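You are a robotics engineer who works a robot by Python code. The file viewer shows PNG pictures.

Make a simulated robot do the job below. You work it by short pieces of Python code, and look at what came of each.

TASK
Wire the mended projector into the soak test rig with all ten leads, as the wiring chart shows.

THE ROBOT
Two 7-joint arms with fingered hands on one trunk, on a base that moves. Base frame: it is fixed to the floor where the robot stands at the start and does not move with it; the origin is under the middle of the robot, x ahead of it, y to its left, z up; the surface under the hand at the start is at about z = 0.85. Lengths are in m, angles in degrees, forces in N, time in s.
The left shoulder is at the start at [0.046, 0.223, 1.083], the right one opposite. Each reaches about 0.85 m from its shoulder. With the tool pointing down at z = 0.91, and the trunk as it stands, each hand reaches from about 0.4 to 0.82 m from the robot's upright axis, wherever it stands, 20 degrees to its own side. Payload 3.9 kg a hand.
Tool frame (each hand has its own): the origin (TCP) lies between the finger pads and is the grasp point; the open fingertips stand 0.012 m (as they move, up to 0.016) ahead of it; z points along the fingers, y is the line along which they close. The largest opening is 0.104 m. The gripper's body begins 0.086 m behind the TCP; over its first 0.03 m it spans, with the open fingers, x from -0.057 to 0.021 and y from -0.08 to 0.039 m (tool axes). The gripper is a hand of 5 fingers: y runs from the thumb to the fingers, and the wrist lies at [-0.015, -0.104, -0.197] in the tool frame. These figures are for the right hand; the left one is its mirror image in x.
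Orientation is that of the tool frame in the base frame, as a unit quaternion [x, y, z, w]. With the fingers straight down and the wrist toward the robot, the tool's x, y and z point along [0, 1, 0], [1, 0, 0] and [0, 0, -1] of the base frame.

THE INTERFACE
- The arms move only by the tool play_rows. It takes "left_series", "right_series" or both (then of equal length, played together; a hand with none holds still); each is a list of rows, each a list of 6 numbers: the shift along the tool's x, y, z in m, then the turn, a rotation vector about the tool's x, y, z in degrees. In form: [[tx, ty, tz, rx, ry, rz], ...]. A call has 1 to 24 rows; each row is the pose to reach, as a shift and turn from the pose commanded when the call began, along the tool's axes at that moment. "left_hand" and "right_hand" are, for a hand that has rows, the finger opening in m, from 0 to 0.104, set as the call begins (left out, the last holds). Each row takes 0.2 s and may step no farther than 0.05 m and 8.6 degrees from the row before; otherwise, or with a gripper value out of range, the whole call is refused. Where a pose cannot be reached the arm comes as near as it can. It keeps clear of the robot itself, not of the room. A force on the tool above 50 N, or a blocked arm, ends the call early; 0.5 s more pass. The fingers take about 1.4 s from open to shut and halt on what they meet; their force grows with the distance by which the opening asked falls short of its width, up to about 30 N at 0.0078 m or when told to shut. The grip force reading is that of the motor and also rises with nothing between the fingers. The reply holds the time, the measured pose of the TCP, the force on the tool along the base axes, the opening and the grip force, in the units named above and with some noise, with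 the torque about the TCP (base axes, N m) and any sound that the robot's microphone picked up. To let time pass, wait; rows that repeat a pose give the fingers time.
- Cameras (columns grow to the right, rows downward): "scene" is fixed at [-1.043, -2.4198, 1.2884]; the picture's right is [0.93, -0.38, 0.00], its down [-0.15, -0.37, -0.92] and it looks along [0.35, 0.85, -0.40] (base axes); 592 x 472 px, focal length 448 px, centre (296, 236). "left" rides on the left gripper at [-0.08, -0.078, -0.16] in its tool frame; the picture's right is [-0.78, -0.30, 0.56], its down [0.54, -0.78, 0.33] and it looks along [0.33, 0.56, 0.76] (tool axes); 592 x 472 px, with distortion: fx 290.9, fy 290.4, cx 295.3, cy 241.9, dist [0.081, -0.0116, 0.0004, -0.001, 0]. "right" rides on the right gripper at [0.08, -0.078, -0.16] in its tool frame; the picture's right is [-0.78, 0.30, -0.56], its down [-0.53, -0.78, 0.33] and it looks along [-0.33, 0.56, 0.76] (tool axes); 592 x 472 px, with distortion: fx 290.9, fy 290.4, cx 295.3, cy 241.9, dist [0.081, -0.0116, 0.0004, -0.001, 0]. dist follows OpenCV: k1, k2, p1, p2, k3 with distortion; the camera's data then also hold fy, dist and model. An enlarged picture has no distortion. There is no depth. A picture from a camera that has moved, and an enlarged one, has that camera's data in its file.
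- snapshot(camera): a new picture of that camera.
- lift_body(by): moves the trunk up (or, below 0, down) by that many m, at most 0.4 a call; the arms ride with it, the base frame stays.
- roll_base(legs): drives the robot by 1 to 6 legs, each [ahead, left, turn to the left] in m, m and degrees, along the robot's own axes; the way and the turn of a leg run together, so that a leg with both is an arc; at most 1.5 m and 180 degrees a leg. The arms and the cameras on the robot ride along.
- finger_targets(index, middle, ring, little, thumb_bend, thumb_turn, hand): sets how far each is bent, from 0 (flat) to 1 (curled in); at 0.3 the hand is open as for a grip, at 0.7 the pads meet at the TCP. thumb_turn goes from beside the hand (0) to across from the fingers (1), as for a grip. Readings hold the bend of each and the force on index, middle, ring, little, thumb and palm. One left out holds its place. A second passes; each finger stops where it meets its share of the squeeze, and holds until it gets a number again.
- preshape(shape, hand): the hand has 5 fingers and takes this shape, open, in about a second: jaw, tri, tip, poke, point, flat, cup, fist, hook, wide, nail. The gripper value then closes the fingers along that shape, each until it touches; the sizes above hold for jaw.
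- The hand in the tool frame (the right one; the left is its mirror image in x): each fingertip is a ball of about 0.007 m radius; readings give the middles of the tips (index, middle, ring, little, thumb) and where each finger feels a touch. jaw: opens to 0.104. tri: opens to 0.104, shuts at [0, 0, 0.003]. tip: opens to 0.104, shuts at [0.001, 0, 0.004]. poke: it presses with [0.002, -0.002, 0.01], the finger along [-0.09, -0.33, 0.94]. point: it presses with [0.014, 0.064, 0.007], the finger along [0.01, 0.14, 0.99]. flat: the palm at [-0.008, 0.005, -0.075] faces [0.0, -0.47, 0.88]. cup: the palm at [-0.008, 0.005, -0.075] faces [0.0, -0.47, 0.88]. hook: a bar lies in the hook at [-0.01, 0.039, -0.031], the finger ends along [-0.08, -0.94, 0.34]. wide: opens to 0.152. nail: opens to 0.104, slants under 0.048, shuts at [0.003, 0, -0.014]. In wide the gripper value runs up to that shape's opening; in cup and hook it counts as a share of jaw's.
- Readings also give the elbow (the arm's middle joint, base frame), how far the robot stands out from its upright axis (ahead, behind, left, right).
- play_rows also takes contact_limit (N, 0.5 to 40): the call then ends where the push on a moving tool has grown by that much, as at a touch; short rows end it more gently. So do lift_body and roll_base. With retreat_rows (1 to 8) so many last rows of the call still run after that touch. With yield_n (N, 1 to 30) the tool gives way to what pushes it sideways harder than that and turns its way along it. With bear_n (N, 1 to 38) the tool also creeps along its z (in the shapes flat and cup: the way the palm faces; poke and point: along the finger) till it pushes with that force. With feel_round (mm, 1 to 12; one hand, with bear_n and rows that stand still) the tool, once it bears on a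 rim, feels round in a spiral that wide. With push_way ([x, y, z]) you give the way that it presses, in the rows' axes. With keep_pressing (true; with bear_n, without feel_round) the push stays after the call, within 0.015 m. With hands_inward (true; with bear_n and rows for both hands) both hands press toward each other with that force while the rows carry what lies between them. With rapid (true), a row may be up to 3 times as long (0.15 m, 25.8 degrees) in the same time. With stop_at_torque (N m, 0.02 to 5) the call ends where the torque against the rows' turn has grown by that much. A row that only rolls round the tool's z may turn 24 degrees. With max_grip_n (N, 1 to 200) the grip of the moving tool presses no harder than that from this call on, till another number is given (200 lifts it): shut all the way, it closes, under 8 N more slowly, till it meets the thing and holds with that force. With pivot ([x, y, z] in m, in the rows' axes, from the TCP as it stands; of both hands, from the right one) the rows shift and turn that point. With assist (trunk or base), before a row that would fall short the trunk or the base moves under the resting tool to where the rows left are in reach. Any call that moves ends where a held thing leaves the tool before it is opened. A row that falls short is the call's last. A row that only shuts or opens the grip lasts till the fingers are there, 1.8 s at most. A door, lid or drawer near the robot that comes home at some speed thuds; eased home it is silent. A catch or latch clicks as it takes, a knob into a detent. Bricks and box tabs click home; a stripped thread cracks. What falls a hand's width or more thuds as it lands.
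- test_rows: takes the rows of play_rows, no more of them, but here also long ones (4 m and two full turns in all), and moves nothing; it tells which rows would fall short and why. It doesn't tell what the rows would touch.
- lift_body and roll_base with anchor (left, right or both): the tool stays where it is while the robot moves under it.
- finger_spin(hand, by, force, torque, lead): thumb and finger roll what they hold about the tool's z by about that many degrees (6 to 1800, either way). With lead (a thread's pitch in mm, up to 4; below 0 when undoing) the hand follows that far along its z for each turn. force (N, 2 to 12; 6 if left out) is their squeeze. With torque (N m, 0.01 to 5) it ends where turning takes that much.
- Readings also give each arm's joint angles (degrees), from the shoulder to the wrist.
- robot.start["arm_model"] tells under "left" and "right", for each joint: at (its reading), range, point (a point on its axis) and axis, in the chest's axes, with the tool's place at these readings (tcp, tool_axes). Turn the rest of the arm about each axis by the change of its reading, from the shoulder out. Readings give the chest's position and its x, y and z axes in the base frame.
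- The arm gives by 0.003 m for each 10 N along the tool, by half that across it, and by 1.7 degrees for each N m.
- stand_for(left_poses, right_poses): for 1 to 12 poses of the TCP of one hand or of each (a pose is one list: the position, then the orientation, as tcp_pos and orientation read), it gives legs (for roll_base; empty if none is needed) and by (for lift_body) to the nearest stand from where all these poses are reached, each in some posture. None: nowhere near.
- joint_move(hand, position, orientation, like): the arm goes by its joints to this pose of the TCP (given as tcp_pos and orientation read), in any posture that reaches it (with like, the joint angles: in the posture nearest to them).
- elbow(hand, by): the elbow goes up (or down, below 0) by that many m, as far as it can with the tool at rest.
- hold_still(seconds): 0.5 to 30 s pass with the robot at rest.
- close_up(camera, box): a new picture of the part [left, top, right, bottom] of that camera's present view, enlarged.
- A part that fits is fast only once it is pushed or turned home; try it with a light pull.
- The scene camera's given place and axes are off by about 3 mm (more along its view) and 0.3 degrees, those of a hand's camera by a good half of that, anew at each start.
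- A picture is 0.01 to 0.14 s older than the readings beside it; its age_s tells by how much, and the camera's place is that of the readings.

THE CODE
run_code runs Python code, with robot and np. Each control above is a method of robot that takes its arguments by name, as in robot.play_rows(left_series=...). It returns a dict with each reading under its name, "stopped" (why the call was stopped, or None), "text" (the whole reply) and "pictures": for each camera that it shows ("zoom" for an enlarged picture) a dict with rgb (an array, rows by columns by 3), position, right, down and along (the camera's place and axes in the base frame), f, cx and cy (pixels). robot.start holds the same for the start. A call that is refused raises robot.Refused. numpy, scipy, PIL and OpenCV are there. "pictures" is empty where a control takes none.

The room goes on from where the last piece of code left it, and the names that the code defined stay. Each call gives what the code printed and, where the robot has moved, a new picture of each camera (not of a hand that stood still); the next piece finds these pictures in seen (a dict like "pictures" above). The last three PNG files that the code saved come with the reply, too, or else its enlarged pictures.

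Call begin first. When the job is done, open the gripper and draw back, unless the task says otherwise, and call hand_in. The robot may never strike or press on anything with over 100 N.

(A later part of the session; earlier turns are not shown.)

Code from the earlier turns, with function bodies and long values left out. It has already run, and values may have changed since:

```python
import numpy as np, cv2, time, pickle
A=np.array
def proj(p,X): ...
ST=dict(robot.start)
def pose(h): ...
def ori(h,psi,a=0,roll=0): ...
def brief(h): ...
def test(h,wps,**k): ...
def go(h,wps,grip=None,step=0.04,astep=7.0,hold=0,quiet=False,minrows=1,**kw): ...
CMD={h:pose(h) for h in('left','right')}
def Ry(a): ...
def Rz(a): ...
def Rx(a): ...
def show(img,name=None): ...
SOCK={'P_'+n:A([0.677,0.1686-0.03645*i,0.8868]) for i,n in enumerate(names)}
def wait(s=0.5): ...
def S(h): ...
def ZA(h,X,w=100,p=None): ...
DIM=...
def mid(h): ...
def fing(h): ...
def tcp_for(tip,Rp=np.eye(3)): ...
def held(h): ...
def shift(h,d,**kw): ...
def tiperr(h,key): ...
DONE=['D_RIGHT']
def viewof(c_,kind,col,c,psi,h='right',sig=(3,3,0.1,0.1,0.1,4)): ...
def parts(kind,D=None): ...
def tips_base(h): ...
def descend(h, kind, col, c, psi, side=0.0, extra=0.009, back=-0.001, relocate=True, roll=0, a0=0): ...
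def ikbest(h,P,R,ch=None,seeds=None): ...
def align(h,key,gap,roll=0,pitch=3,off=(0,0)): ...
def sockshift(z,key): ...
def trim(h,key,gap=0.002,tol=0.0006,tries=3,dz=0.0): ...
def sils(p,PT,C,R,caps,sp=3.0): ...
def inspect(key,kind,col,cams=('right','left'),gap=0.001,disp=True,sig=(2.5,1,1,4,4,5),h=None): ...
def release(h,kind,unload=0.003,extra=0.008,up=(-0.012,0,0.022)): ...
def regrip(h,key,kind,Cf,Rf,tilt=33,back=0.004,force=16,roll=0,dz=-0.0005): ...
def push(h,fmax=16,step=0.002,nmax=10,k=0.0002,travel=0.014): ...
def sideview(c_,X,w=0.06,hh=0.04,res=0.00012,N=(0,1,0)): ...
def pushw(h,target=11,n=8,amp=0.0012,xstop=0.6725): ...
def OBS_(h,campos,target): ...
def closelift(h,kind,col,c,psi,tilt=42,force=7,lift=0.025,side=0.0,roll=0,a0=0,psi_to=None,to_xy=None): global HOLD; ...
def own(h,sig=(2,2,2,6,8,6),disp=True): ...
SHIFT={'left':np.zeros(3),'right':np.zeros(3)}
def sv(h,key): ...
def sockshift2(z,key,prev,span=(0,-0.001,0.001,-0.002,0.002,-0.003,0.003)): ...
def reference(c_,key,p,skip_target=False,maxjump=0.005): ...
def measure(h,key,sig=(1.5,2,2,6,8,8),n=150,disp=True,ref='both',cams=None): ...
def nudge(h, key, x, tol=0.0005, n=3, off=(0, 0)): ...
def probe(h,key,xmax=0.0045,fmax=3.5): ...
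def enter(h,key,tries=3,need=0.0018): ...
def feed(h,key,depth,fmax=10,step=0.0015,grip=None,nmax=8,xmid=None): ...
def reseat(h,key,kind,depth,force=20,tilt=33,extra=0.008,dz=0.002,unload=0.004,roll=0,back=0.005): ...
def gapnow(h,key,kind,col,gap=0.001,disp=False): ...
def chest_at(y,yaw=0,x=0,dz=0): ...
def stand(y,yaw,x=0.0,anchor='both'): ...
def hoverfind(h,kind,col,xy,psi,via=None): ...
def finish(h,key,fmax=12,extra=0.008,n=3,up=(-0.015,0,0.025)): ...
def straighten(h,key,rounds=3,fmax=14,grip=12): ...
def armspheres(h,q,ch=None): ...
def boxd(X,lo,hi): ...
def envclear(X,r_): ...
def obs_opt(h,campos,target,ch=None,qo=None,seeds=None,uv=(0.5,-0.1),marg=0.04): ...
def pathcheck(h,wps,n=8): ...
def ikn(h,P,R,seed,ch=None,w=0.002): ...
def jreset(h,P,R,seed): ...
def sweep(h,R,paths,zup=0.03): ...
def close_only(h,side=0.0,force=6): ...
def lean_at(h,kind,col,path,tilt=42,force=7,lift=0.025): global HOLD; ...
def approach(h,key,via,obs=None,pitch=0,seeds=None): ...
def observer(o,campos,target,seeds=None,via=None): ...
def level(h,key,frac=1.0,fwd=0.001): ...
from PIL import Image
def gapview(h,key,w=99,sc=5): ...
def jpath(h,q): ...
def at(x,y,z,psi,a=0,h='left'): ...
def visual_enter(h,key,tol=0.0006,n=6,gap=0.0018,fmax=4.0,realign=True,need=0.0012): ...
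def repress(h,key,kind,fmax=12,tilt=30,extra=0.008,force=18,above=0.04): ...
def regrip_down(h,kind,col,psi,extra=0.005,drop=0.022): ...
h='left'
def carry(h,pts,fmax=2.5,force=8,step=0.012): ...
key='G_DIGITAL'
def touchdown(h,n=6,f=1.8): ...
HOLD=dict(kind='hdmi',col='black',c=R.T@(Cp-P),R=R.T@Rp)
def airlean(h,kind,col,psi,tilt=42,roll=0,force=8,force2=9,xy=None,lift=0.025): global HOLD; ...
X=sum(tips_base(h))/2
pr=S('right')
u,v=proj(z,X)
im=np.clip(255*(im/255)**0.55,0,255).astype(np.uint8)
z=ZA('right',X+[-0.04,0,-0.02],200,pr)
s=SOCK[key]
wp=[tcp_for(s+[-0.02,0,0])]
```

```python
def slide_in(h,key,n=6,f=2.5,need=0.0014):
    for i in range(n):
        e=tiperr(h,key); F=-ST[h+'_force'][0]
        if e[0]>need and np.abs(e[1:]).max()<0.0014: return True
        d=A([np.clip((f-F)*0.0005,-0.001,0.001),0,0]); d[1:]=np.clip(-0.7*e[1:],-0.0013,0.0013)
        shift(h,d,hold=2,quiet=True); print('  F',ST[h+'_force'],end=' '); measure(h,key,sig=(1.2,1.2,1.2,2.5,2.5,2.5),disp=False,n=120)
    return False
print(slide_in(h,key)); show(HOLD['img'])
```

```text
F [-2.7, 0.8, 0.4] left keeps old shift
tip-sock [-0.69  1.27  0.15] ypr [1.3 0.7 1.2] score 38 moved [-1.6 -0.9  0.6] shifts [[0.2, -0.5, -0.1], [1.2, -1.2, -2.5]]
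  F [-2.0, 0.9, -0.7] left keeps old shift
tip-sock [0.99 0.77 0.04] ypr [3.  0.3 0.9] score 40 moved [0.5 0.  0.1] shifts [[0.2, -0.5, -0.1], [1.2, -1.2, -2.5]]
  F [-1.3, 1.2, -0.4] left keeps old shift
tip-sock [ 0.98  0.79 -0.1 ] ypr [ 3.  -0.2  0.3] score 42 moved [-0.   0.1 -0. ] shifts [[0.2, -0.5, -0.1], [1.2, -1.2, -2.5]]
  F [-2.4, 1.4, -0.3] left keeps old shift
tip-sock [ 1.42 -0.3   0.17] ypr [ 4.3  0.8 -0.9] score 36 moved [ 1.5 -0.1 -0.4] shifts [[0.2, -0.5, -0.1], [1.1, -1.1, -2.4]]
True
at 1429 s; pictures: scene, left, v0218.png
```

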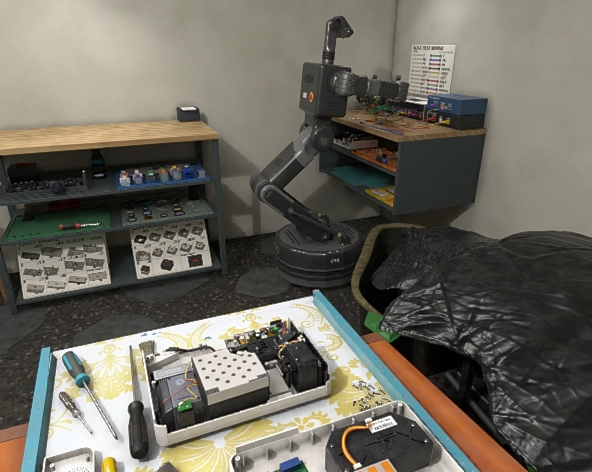

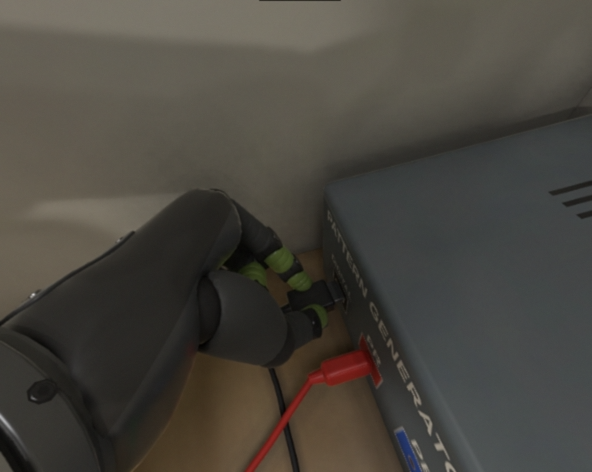

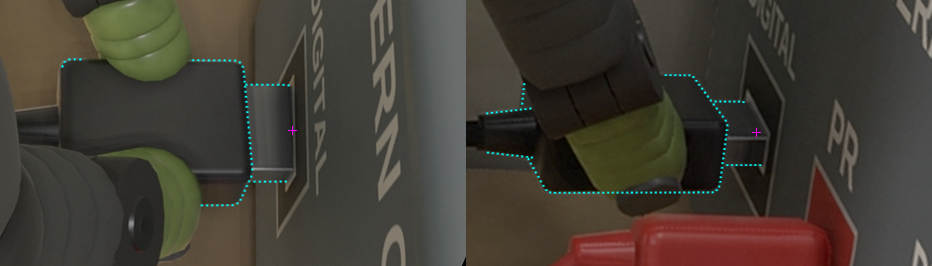

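```python
shift(h,[0.001,0.0015,0],hold=2,quiet=True,grip=0.0,max_grip_n=12); print(ST[h+'_force'])
measure(h,key,sig=(1.5,1,1,2.5,2.5,2.5),disp=False)
feed(h,key,0.012,grip=14,fmax=11.5); fing(h); measure(h,key,sig=(2,1,1,3,3,3),disp=True)
```

```text
[-2.3, 0.6, 0.8]
left keeps old shift
tip-sock [ 1.05  0.4  -0.26] ypr [-1.2  0.   0.9] score 22 moved [-1.2  1.3  0.8] shifts [[0.2, -0.5, -0.1], [1.1, -1.1, -2.4]]
  feed [3.5 0.7 1.5] F [-4.5  0.3  0.1] ff 12.7 [] 
  feed [4.5 0.5 0.2] F [-6.8  0.7  0.7] ff 12.9 [] 
  feed [4.9 1.2 1.6] F [-7.   0.3  0.3] ff 13.1 [] 
  feed [5.4 1.5 1.2] F [-8.6  1.1  2.8] ff 13.0 [] 
  feed [4.2 0.4 0.3] F [-10.5   1.1   1.7] ff 13.1 [] 
  feed [5.9 1.1 0.2] F [-11.7   1.3   1.6] ff 12.9 [] 
tips tool [-0.0006  0.0112  0.0033] [-0.0003 -0.0125  0.0027] base [0.6646 0.4119 0.8862] [0.6648 0.3882 0.8857]
touch [[-0.0009, 0.0097, 0.0044], None, None, None, [-0.0002, -0.0102, 0.0032]] ff [12.9, 0.0, 0.0, 0.1, 12.7, 0.0] gap 0.0104 F [-11.7, 1.3, 1.6]
left keeps old shift
tip-sock [ 4.67 -0.49  0.37] ypr [-1.7  2.  -0.4] score 28 moved [-1.2 -1.4 -0.7] shifts [[0.2, -0.5, -0.1], [1.5, -0.8, -1.6]]
at 1434 s; pictures: scene, left, v0219.png
```

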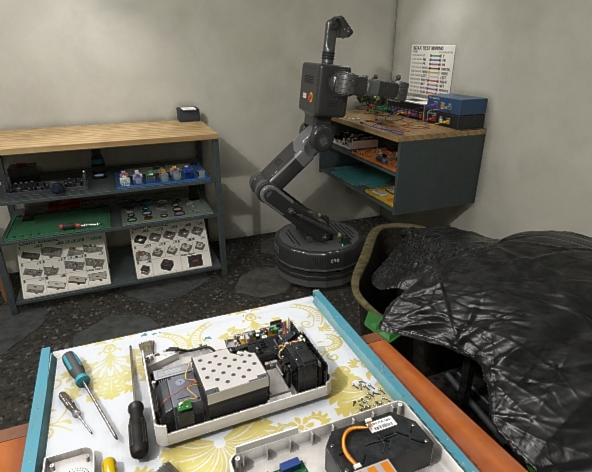

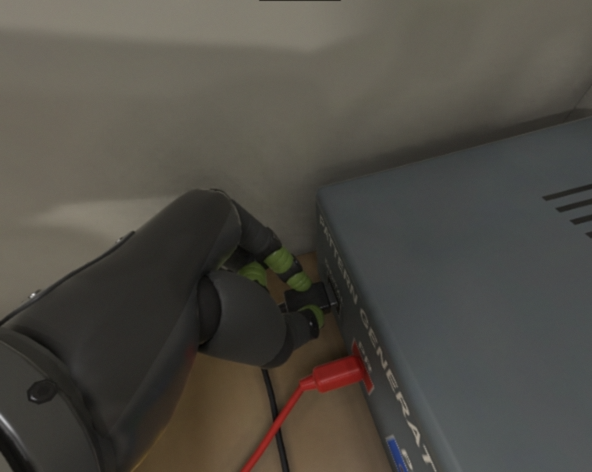

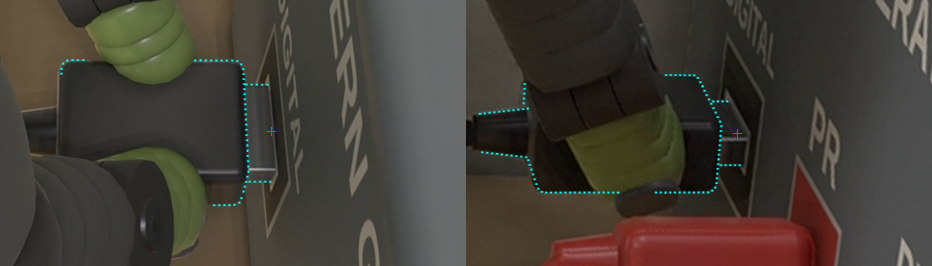

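```python
ok=straighten(h,key,rounds=2,fmax=15,grip=16); print(ok); show(HOLD['img']); fing(h)
```

```text
str [ 0.5 -0.8  0.9] dx -0.1 [-10.9, 0.7, 1.3]
  push dx 2.7 [-10.0, 1.4, 1.5]
  push dx 3.0 [-10.5, -0.8, 1.1]
  push dx 5.2 [-14.1, -0.3, 0.6]
left keeps old shift
tip-sock [ 9.1  -1.58  2.01] ypr [0.2 1.5 2.6] score 16 moved [-0.8 -0.6  0.1] shifts [[0.2, -0.5, -0.1], [1.5, -0.9, -1.7]]
True
tips tool [-0.0006  0.0112  0.0033] [ 0.0001 -0.0119  0.0035] base [0.6698 0.4107 0.8879] [0.6701 0.3876 0.8865]
touch [[-0.0015, 0.009, 0.0042], None, None, None, [0.0004, -0.0097, 0.0038]] ff [14.3, 0.0, 0.1, 0.0, 14.7, 0.0] gap 0.0101 F [-14.1, -0.3, 0.6]
at 1436 s; pictures: scene, left, v0220.png
```

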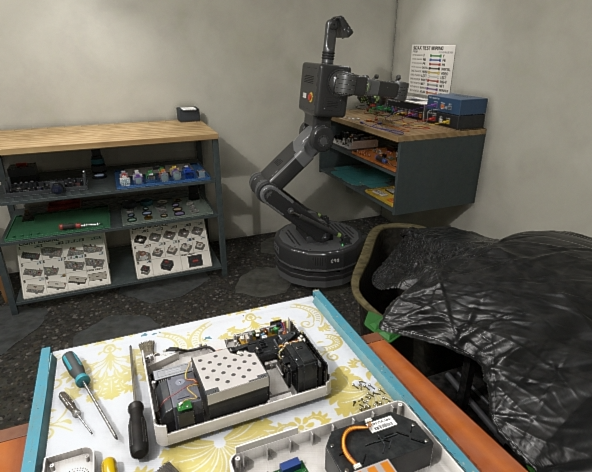

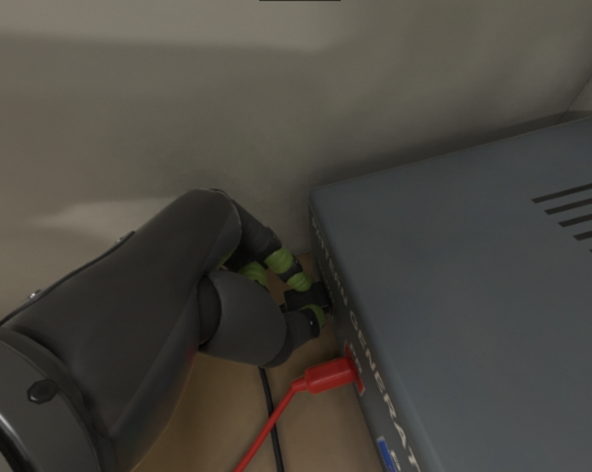

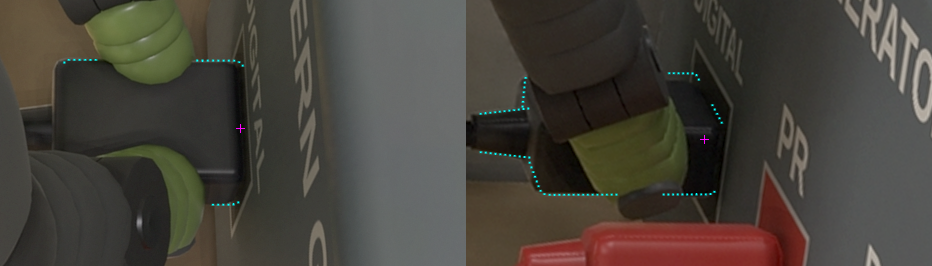

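```python
def release(h,kind,unload=0.003,extra=0.008,up=(-0.012,0,0.022)):
    shift(h,[-unload,0,0],hold=1,quiet=True); print('F before opening',ST[h+'_force'])
    shift(h,[0,0,0],grip=DIM[kind]['W']+extra,hold=3,quiet=True)
    for i in range(4):
        ff=ST[h+'_finger forces']
        if max(ff[0],ff[4])<0.6: break
        print('  still touching',ff); wait(0.5)
    if up is not None: shift(h,up,step=0.008,hold=1,quiet=True); wait()
def bright(im,g=0.6): return np.clip(255*(im/255)**g,0,255).astype(np.uint8)
release(h,'hdmi',unload=0.006,extra=0.008,up=(-0.008,0,0.028)); DONE.append(key)
go(h,[(A([0.654,0.385,0.93]),ori(h,0,21))],astep=4,quiet=True,hold=1); wait()
show(bright(np.hstack([gapview('left',k,sc=3) for k in ('G_DIGITAL','G_PR')])))
```

```text
F before opening [-5.0, 2.7, -0.2]
G_DIGITAL cam [0.6719 0.3078 1.1053] px/mm in crop 21.8
G_PR cam [0.6719 0.3078 1.1053] px/mm in crop 23.3
at 1443 s; pictures: scene, left, v0221.png
```

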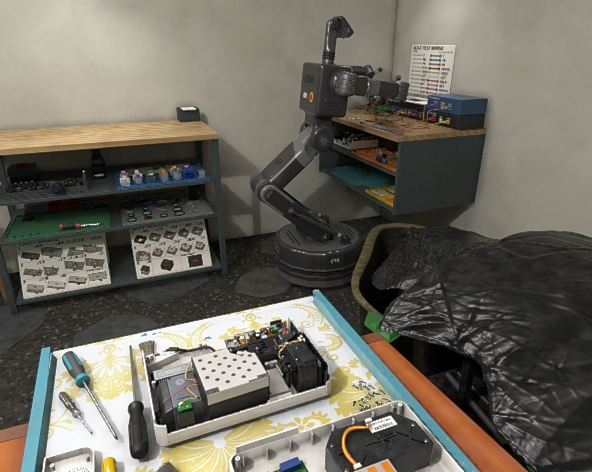

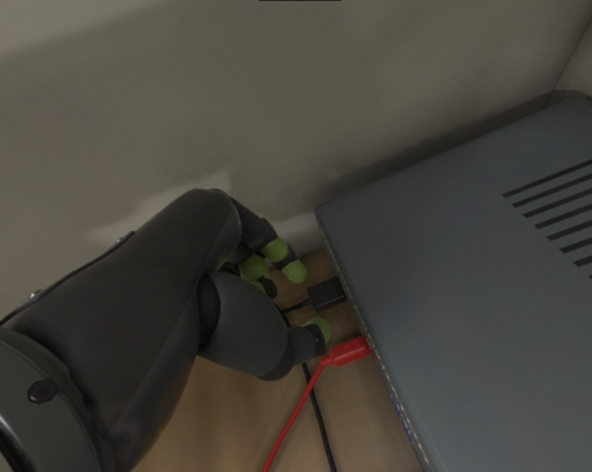

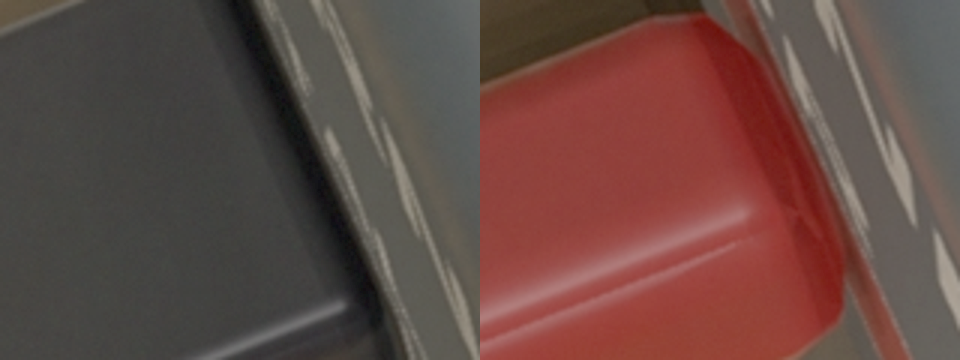

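```python
P,R,q=obs_opt('right',[0.55,-0.36,1.08],[0.52,0.0,0.85],seeds=[[97,29,-91,98,-63,65,-65]])
w=pathcheck('right',[(P,R)]); assert w[0]>0 and w[1]>0.02 and 'every' in test('right',[(P,R)]).split('\n')[0]
go('right',[(P,R)],quiet=True)
via=[at(0.60,0.33,0.95,0,15),at(0.50,0.12,0.945,20,0)]
w=pathcheck(h,via+[at(0.457,-0.03,0.89,33)]); assert w[1]>0.01
c,psi=hoverfind(h,'rca','red',(0.457,-0.03),33,via=via)
```

```text
q [ 92.  38. -91.  97. -61.  46. -77.] cam [ 0.5501 -0.3599  1.08  ] img [ 0.35 -0.02] clear 0.025 other 0.399 tcp [ 0.4764 -0.2291  0.9553]
path: env 0.025 other 0.181 ikerr 0.0 end q [ 92.  38. -92.  97. -61.  46. -77.]
path: env -0.024 other 0.084 ikerr 0.0 end q [ 109.   32. -113.   94.  -75.  111.    6.]
left P=[ 0.4538 -0.0335  0.8888] F=[0.4, 0.3, -0.2] gap=0.0186 gf=0.0 q=[117.8, 28.6, -123.3, 95.0, -68.6, 104.2, 5.1]
plug at [ 0.4612 -0.0321  0.8568] [35.5 -0.1  2.2] 48.5
at 1450 s; pictures: scene, right, left, v0222.png
```

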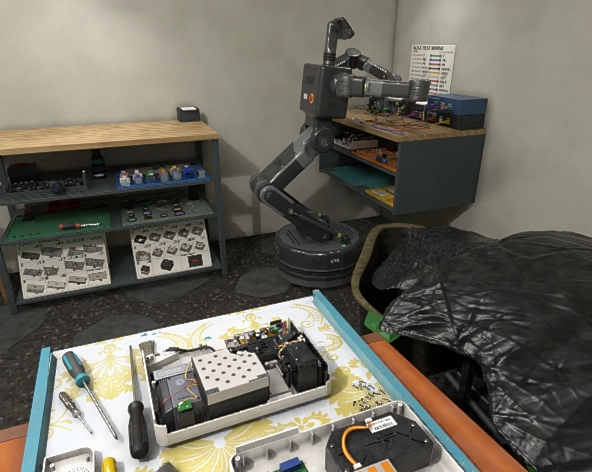

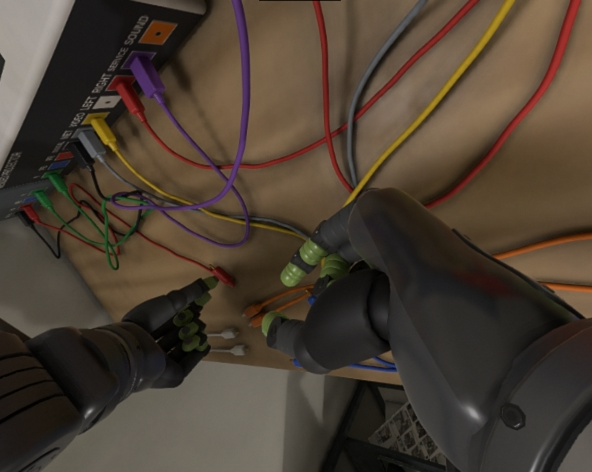

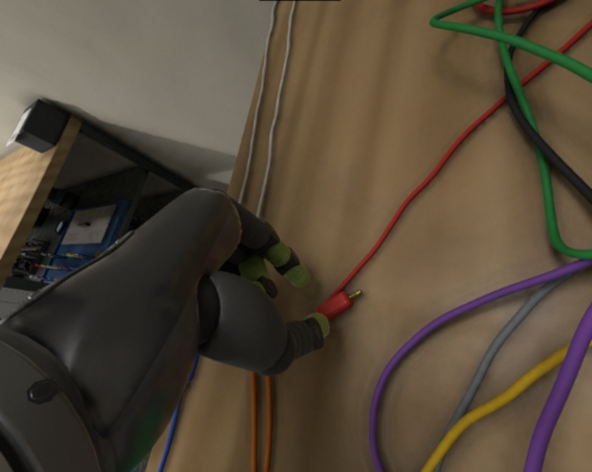

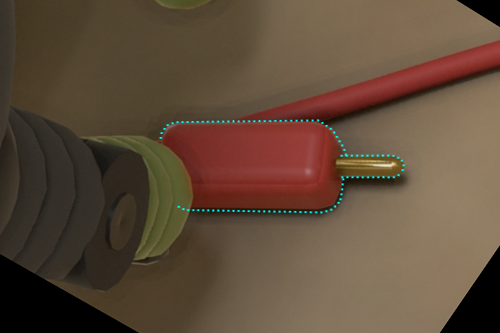

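```python
c,psi,ok=descend(h,'rca','red',c,psi,side=0.0,extra=0.006,back=0.005); print(ok); fing(h)
assert ok
close_only(h,force=7); ims=[]
for p in [(0.47,0.0,0.90,15),(0.51,0.05,0.915,0),(0.57,0.10,0.925,0)]:
    carry(h,[p],force=7); pr=S('right'); ims.append(ZA('right',A([p[0]+0.01,p[1]+0.02,0.88]),150,pr)['rgb'][:,60:-60])
show(np.hstack(ims))
```

```text
plug at [ 0.4622 -0.0316  0.8569] [35.3  0.3  0.5] 45.0
down: index z 0.8575 thumb z 0.8594 [[-0.0031, 0.0181, 0.013], None, None, None, None] xy err [-1.7513  0.5976]
True
tips tool [-0.0007  0.0161  0.0044] [-0.0007 -0.018   0.0025] base [ 0.45   -0.0214  0.8575] [ 0.4696 -0.0493  0.8594]
touch [[-0.0031, 0.0181, 0.013], None, None, None, None] ff [0.8, 0.1, 0.1, 0.0, 0.1, 0.0] gap 0.0176 F [0.7, 0.0, 0.5]
tips tool [-0.0009  0.0103  0.0049] [ 0.0019 -0.012   0.0021] base [ 0.4522 -0.0267  0.8586] [ 0.4628 -0.0465  0.8614]
touch [[-0.0024, 0.0093, 0.0092], None, None, None, [0.0, -0.0065, 0.0034]] ff [7.6, 0.0, 0.0, 0.1, 5.8, 0.1] gap 0.0031 F [-2.1, 1.6, 4.5]
tips tool [-0.001   0.0108  0.0049] [ 0.0019 -0.012   0.0021] base [ 0.4517 -0.0251  0.8834] [ 0.4625 -0.0454  0.8862]
touch [[-0.0003, 0.0063, 0.0058], None, None, None, [0.0008, -0.0067, 0.0045]] ff [9.1, 0.1, 0.0, 0.1, 9.1, 0.0] gap 0.0021 F [0.5, -0.8, 0.1]
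(0.47, 0.0, 0.9, 15) [-0.2, 0.2, 1.2] 8.9 0.0021 [121.0, 33.8, -123.4, 101.1, -80.2, 104.9, -11.7]
(0.51, 0.05, 0.915, 0) [0.0, 0.0, -0.2] 9.1 0.0021 [123.9, 39.7, -126.3, 99.7, -91.9, 101.3, -33.5]
(0.57, 0.1, 0.925, 0) [-0.1, -1.8, -0.4] 9.1 0.0021 [121.9, 39.6, -127.0, 84.1, -95.6, 98.4, -48.1]
at 1463 s; pictures: scene, left, v0223.png
```

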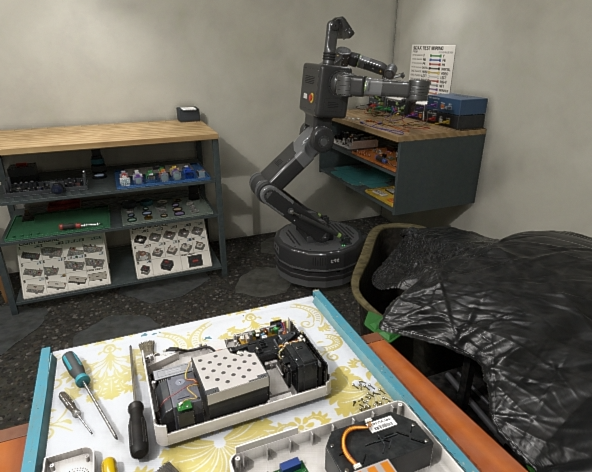

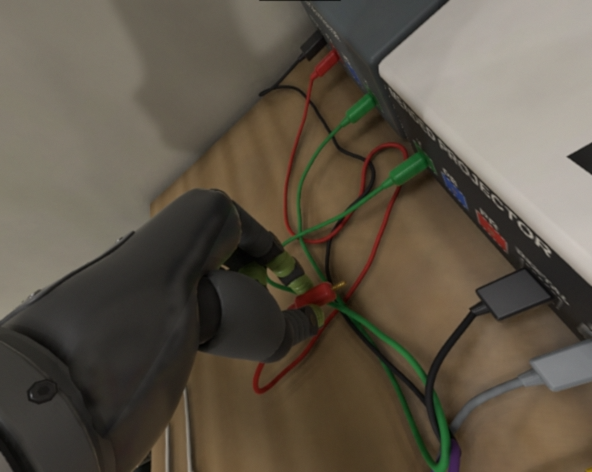

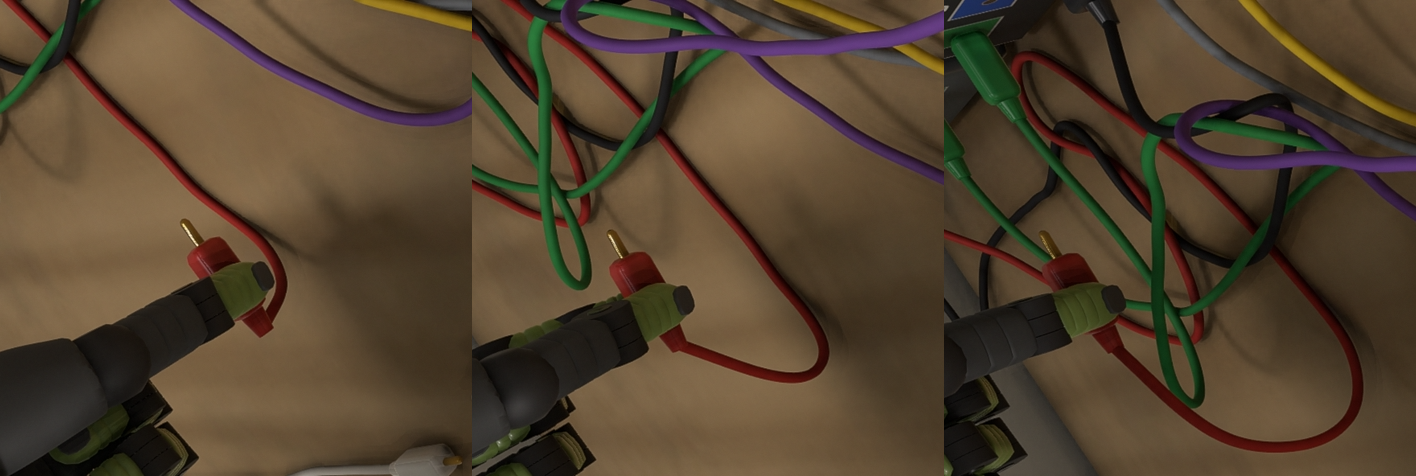

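```python
key='P_PR'
P,R,q=obs_opt('right',[0.55,-0.25,1.08],SOCK[key]+[-0.02,0,0],qo=A([100,45,-110,85,-128,90,-25.]),uv=(0.4,-0.1))
w=pathcheck('right',[(P,R)]); assert w[0]>0 and w[1]>0.02 and 'every' in test('right',[(P,R)]).split('\n')[0]
go('right',[(P,R)],quiet=True,hold=1)
lean_at(h,'rca','red',[((0.615,0.115,0.915),0),((0.628,0.118,0.885),0)],tilt=45,force=9); wait(); own(h); print(brief(h))
```

```text
q [ 92.  21. -93.  90. -70.  32. -71.] cam [ 0.5501 -0.2501  1.0801] img [ 0.41 -0.34] clear 0.025 other 0.052 tcp [ 0.4923 -0.1065  0.9612]
path: env 0.025 other 0.117 ikerr 0.0 end q [ 92.  21. -94.  90. -69.  31. -71.]
left P=[0.6264 0.1172 0.8735] F=[-0.7, 0.2, 1.0] gap=0.0021 gf=7.6 q=[109.0, 34.1, -123.3, 65.0, -100.1, 91.7, -55.9]
tips tool [-0.001   0.0108  0.0049] [ 0.0019 -0.012   0.0021] base [0.6274 0.128  0.8686] [0.6246 0.1052 0.8714]
touch [[-0.0005, 0.0063, 0.0052], None, None, None, [0.0006, -0.006, 0.0041]] ff [9.0, 0.0, 0.0, 0.0, 9.1, 0.1] gap 0.0021 F [-0.7, 0.2, 1.0]
down (array([0.6258, 0.1287, 0.8579]), array([0.623 , 0.1059, 0.8607]))
after lean F [-0.4, 0.1, 2.1] [6.4, 0.0, 0.1, 0.0, 6.6, 0.0]
tips tool [-0.0013  0.0093  0.0059] [ 0.001  -0.0123  0.0036] base [0.6306 0.1276 0.8854] [0.6273 0.106  0.8855]
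touch [[-0.0008, 0.0051, 0.0047], None, None, None, [0.0011, -0.0072, 0.004]] ff [12.0, 0.0, 0.0, 0.0, 12.1, 0.0] gap 0.0 F [0.3, -0.3, 0.0]
in hand: pinch in plug frame mm [-2.6  0.3  1.1] ypr [ 3.3 19.4  9.4] rel tilt 25.5 49.3
left P=[0.6254 0.118  0.8887] F=[0.1, -0.3, -0.1] gap=0.0 gf=8.6 q=[108.2, 51.7, -123.7, 102.5, -142.0, 83.4, -5.5]
at 1473 s; pictures: scene, right, left, v0224.png
```

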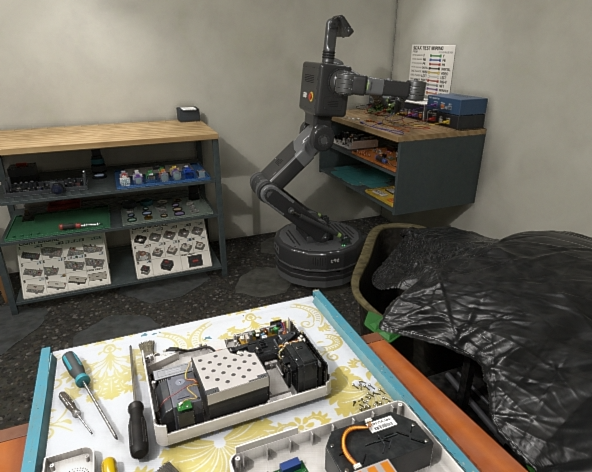

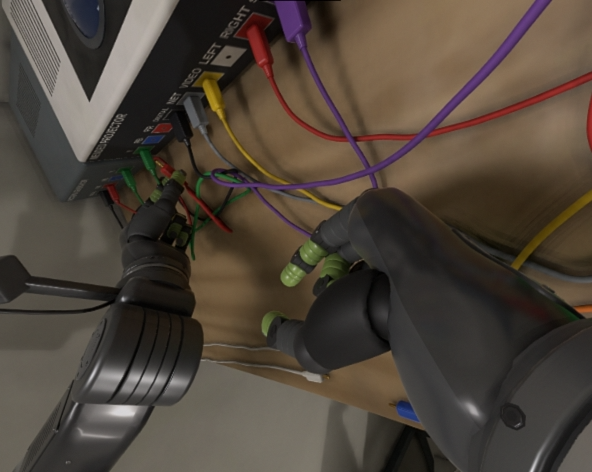

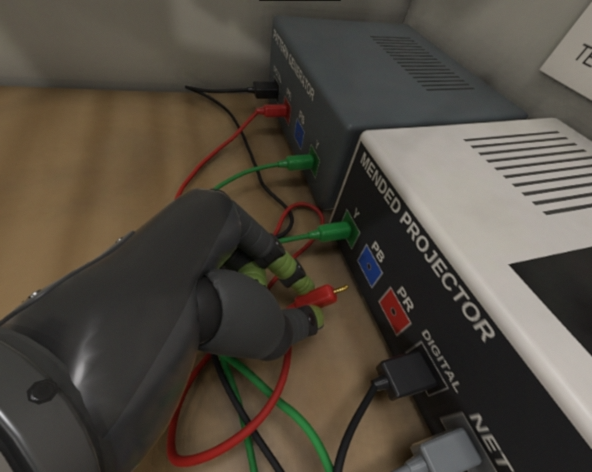

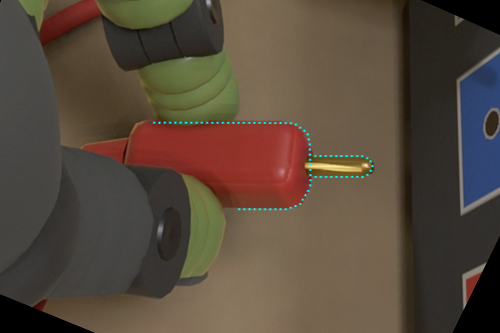

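```python
approach(h,key,via=[],obs=None,pitch=1)
ok=visual_enter(h,key,realign=False,n=4)
if not ok: ok=slide_in(h,key); show(HOLD['img'])
print(ok)
```

```text
left P=[0.6362 0.0991 0.8887] F=[0.4, 0.0, 0.5] gap=0.0 gf=8.7 q=[110.2, 49.4, -117.8, 89.2, -116.5, 76.7, -32.2]
tips tool [-0.0013  0.0093  0.0059] [ 0.001  -0.0123  0.0036] base [0.6405 0.1071 0.8823] [0.636  0.0863 0.8874]
touch [[-0.0013, 0.0049, 0.0057], None, None, None, [0.0011, -0.0068, 0.004]] ff [12.0, 0.0, 0.0, 0.0, 12.0, 0.1] gap 0.0 F [0.4, 0.0, 0.5]
tip-sock [-17.06  -3.46   7.62] ypr [-4.6 17.7  3.4] score 82 moved [ 3.2 -1.2 -0.5] shifts [[1.3, -2.0, -0.2], [1.2, -1.3, -1.8]]
servo err mm [ 0.82  0.37 -0.04] F [0.2, -0.4, 0.6]
left keeps old shift
tip-sock [-7.83 -1.12  2.93] ypr [-0.2  3.9  4.1] score 88 moved [ 0.4 -1.4  1.6] shifts [[1.3, -2.0, -0.2], [1.2, -1.3, -1.8]]
left keeps old shift
tip-sock [-7.8  -1.07  2.89] ypr [0.1 3.7 5. ] score 90 moved [ 0.  -0.1  0. ] shifts [[1.3, -2.0, -0.2], [1.2, -1.3, -1.8]]
left keeps old shift
tip-sock [-2.25 -0.82  0.45] ypr [1.3 2.8 3.8] score 60 moved [-0.5  0.3 -0. ] shifts [[1.3, -2.0, -0.2], [1.3, -1.4, -1.8]]
left keeps old shift
tip-sock [-2.55 -0.34  0.06] ypr [1.2 2.9 3.8] score 59 moved [-0.1  0.  -0.1] shifts [[1.3, -2.0, -0.2], [1.3, -1.3, -1.7]]
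  probe [0.1 1.3 2. ] F [0.5 0.  0.9]
  probe [ 0.3  1.3 -0.6] F [-0.8  0.1  0.3]
  probe [1.5 2.  0.6] F [-3.4  0.3  1.1]
  probe [1.1 1.7 0.6] F [-5.4  1.5 -1. ]
left keeps old shift
right keeps old shift
tip-sock [ 2.32  1.73 -1.07] ypr [ 1.1  2.5 -2. ] score 41 moved [ 1.2  0.2 -1.6] shifts [[1.3, -2.0, -0.2], [1.3, -1.3, -1.7]]
  F [-5.5, 0.0, -0.1] left keeps old shift
right keeps old shift
tip-sock [ 2.3   0.38 -0.22] ypr [ 1.9  1.9 -1.9] score 39 moved [-1.9  0.8  1.3] shifts [[1.3, -2.0, -0.2], [1.3, -1.3, -1.7]]
True
at 1483 s; pictures: scene, left, v0225.png, v0226.png, v0227.png
```

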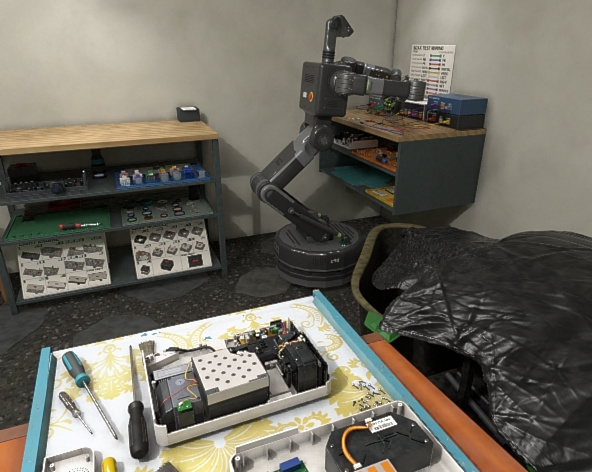

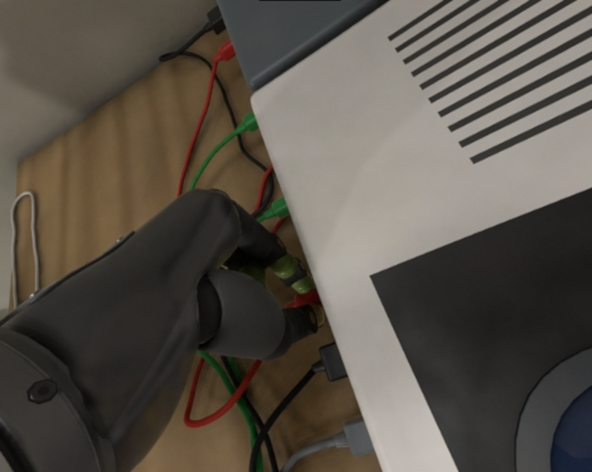

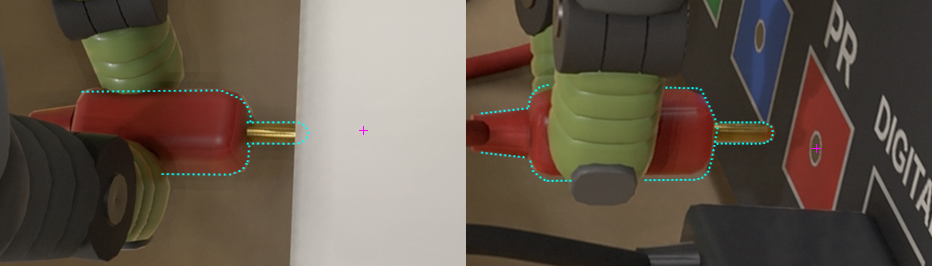

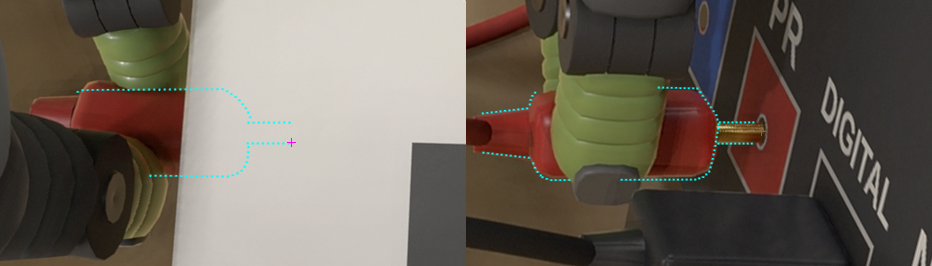

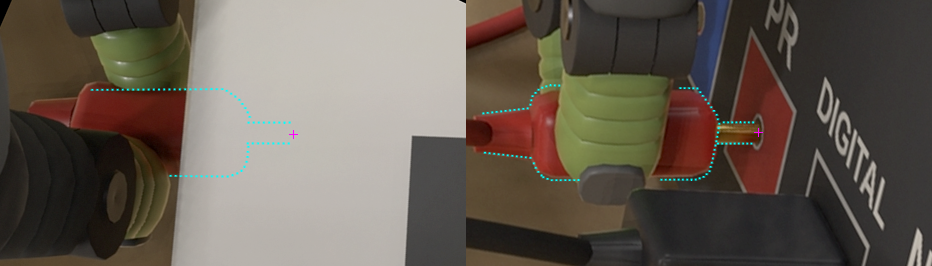

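```python
def tiltback(h,key,ang=20,n=4):
    C,Rp=held(h); m=mid(h)
    for i in range(n):
        P0,R0=CMD[h]; X0=P0+R0@m; R=Ry(-ang/n)@R0
        go(h,[(X0-R@m,R)],quiet=True,hold=2,astep=3); print('  tilt',round(np.degrees(np.arcsin(pose(h)[1][0,2])),1),ST[h+'_force'],ST[h+'_finger forces'])
    P,R=pose(h); HOLD['c']=R.T@(C-P); HOLD['R']=R.T@Rp
    measure(h,key,sig=(2,1.5,1.5,4,5,4),disp=True)
print(np.degrees(np.arcsin(pose(h)[1][0,2])))
tiltback(h,key,20)
```

```text
9.460270421561487
  tilt 14.4 [-3.5, 0.4, 0.5] [10.8, 0.0, 0.0, 0.0, 11.0, 0.0]
  tilt 19.5 [-4.0, -0.5, -0.9] [10.8, 0.0, 0.0, 0.0, 10.9, 0.1]
  tilt 24.2 [-2.2, -0.4, -2.0] [10.9, 0.0, 0.0, 0.0, 10.5, 0.1]
  tilt 29.4 [-3.2, 1.0, -1.8] [11.1, 0.0, 0.1, 0.0, 10.7, 0.0]
tip-sock [ 3.14  1.66 -0.99] ypr [ 2.7  2.7 -5.2] score 99 moved [ 0.9  0.9 -1.1] shifts [[0.8, -1.9, -0.2], [1.2, -1.3, -1.7]]
at 1487 s; pictures: scene, left, v0228.png
```

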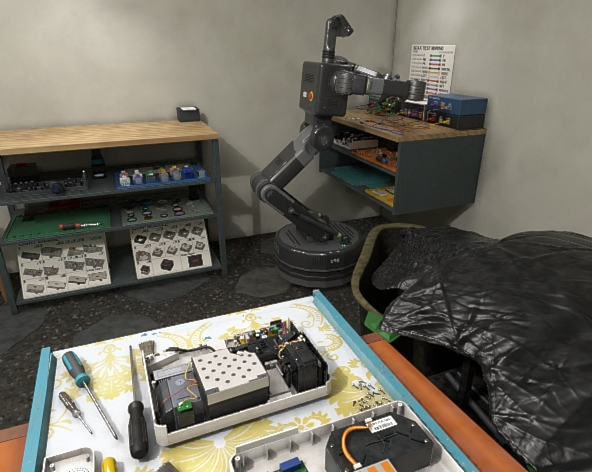

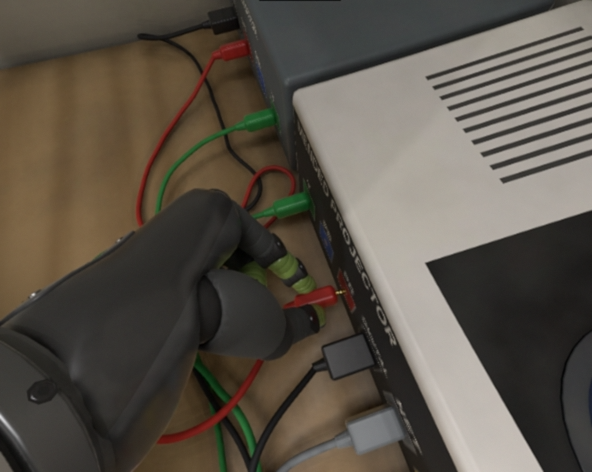

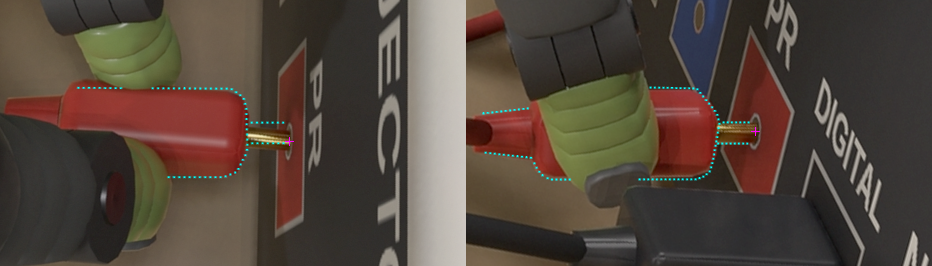

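```python
C,Rp=held(h); P,R=pose(h); Rn=Rz(-7)@Ry(-3)@Rx(-5); Cn=SOCK[key]+[0.003,0,0]-Rn[:,0]*0.0235; HOLD['R']=R.T@Rn; HOLD['c']=R.T@(Cn-P)
measure(h,key,sig=(2,1.5,1.5,10,4,4),n=220)
```

```text
tip-sock [ 3.18  0.12 -0.02] ypr [-2.3  5.5 -4.7] score 109 moved [ 0.  -1.8 -1. ] shifts [[0.8, -1.9, -0.2], [1.2, -1.3, -1.7]]
at 1487 s; pictures: v0229.png
```

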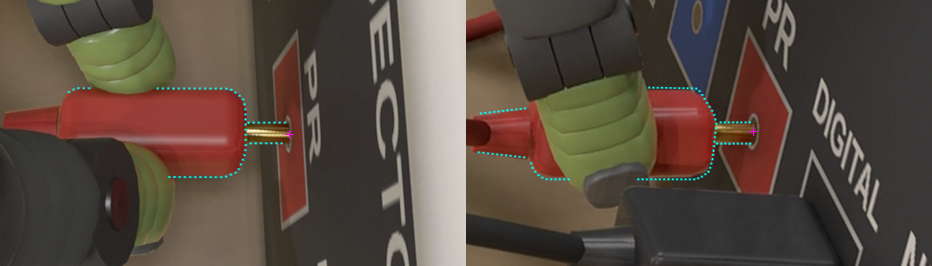

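```python
shift(h,[0.001,-0.001,0.002],hold=2,quiet=True); print(ST[h+'_force']); measure(h,key,sig=(1.5,1,1,4,4,4),disp=False)
feed(h,key,0.0115,grip=11,fmax=11); measure(h,key,sig=(2,1,1,3,4,4),disp=False)
ok=straighten(h,key,rounds=2); print(ok); show(HOLD['img']); fing(h)
```

```text
[-5.2, 0.8, -2.7]
tip-sock [3.55 0.07 0.11] ypr [-1.9  2.3 -4. ] score 101 moved [-1.   0.3 -0.4] shifts [[1.8, -1.1, 0.3], [1.3, -1.3, -1.7]]
  feed [ 3.8 -1.6  1.3] F [-5.8  0.2 -1. ] ff 12.8 [] 
  feed [ 5.2 -0.6 -0.4] F [-7.4  0.2 -0.5] ff 12.8 [] 
  feed [ 5.7 -0.2 -0.4] F [-8.7 -0.2 -0.5] ff 12.7 [] 
  feed [7.  0.2 0.6] F [-9.8 -0.5  0. ] ff 12.4 [] 
  feed [6.5 1.4 0.7] F [-11.7   0.9  -0.1] ff 12.7 [] 
tip-sock [4.53 0.02 0.01] ypr [-5.1  3.7 -4.4] score 99 moved [-1.9 -0.1 -1.4] shifts [[1.9, -0.6, 0.5], [1.9, -0.6, 0.0]]
  str [ 0.5 -2.   1.7] dx 1.2 [-10.7, 1.3, -0.6]
  push dx 4.5 [-7.6, 1.2, 0.3]
  push dx 4.9 [-9.0, 0.8, -0.1]
  push dx 5.2 [-9.0, -0.5, -1.0]
right keeps old shift
tip-sock [9.47 0.11 0.38] ypr [ 0.6 -0.1 -4.6] score 61 moved [-0.4 -0.9  0. ] shifts [[1.1, -0.4, 0.4], [1.9, -0.6, 0.0]]
True
tips tool [-0.001   0.0087  0.0049] [ 0.0015 -0.0119  0.0044] base [0.6673 0.1092 0.8855] [0.665  0.0888 0.8887]
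touch [[-0.0012, 0.0056, 0.0051], None, None, None, [0.0009, -0.0064, 0.004]] ff [14.2, 0.0, 0.0, 0.0, 14.5, 0.1] gap 0.0 F [-9.0, -0.5, -1.0]
at 1494 s; pictures: scene, left, v0230.png
```

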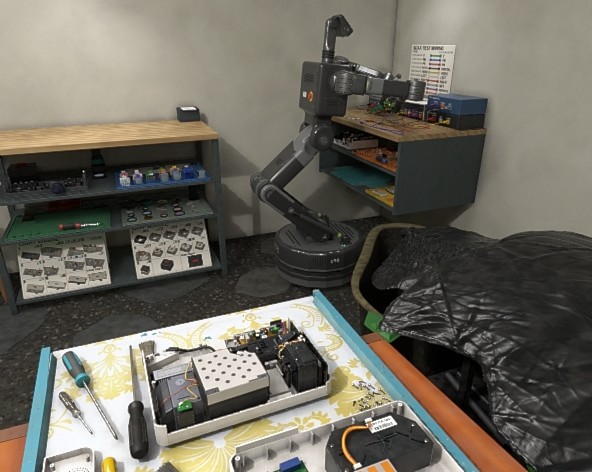

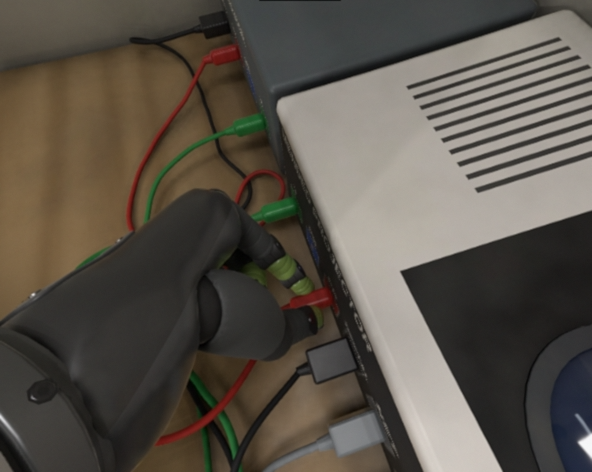

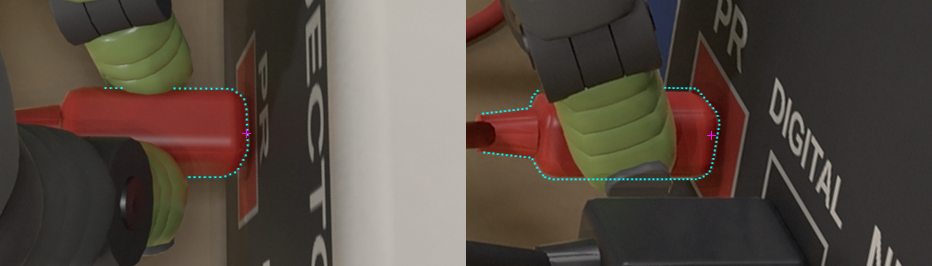

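```python
finish(h,key,fmax=12,extra=0.006,up=(-0.008,0,0.028))
go(h,[(A([0.654,0.10,0.93]),ori(h,0,21))],astep=4,quiet=True,hold=1); wait()
show(bright(np.hstack([gapview('left',k,sc=3) for k in ('P_Y','P_PR','P_DIGITAL')]),0.8))
```

```text
press [-14.3, -0.5, 0.6]
F before opening [-2.9, 2.2, -2.0]
right keeps old shift
P_PR front-sock mm [ 0.16 -0.67  4.08] [ 1.4 -0.3 -2.1] 71 shifts [[1.5, -0.4, 0.5], [1.9, -0.6, 0.0]]
P_Y cam [0.6715 0.0261 1.1079] px/mm in crop 19.5
P_PR cam [0.6715 0.0261 1.1079] px/mm in crop 22.3
P_DIGITAL cam [0.6715 0.0261 1.1079] px/mm in crop 23.3
at 1501 s; pictures: scene, left, v0231.png, v0232.png
```

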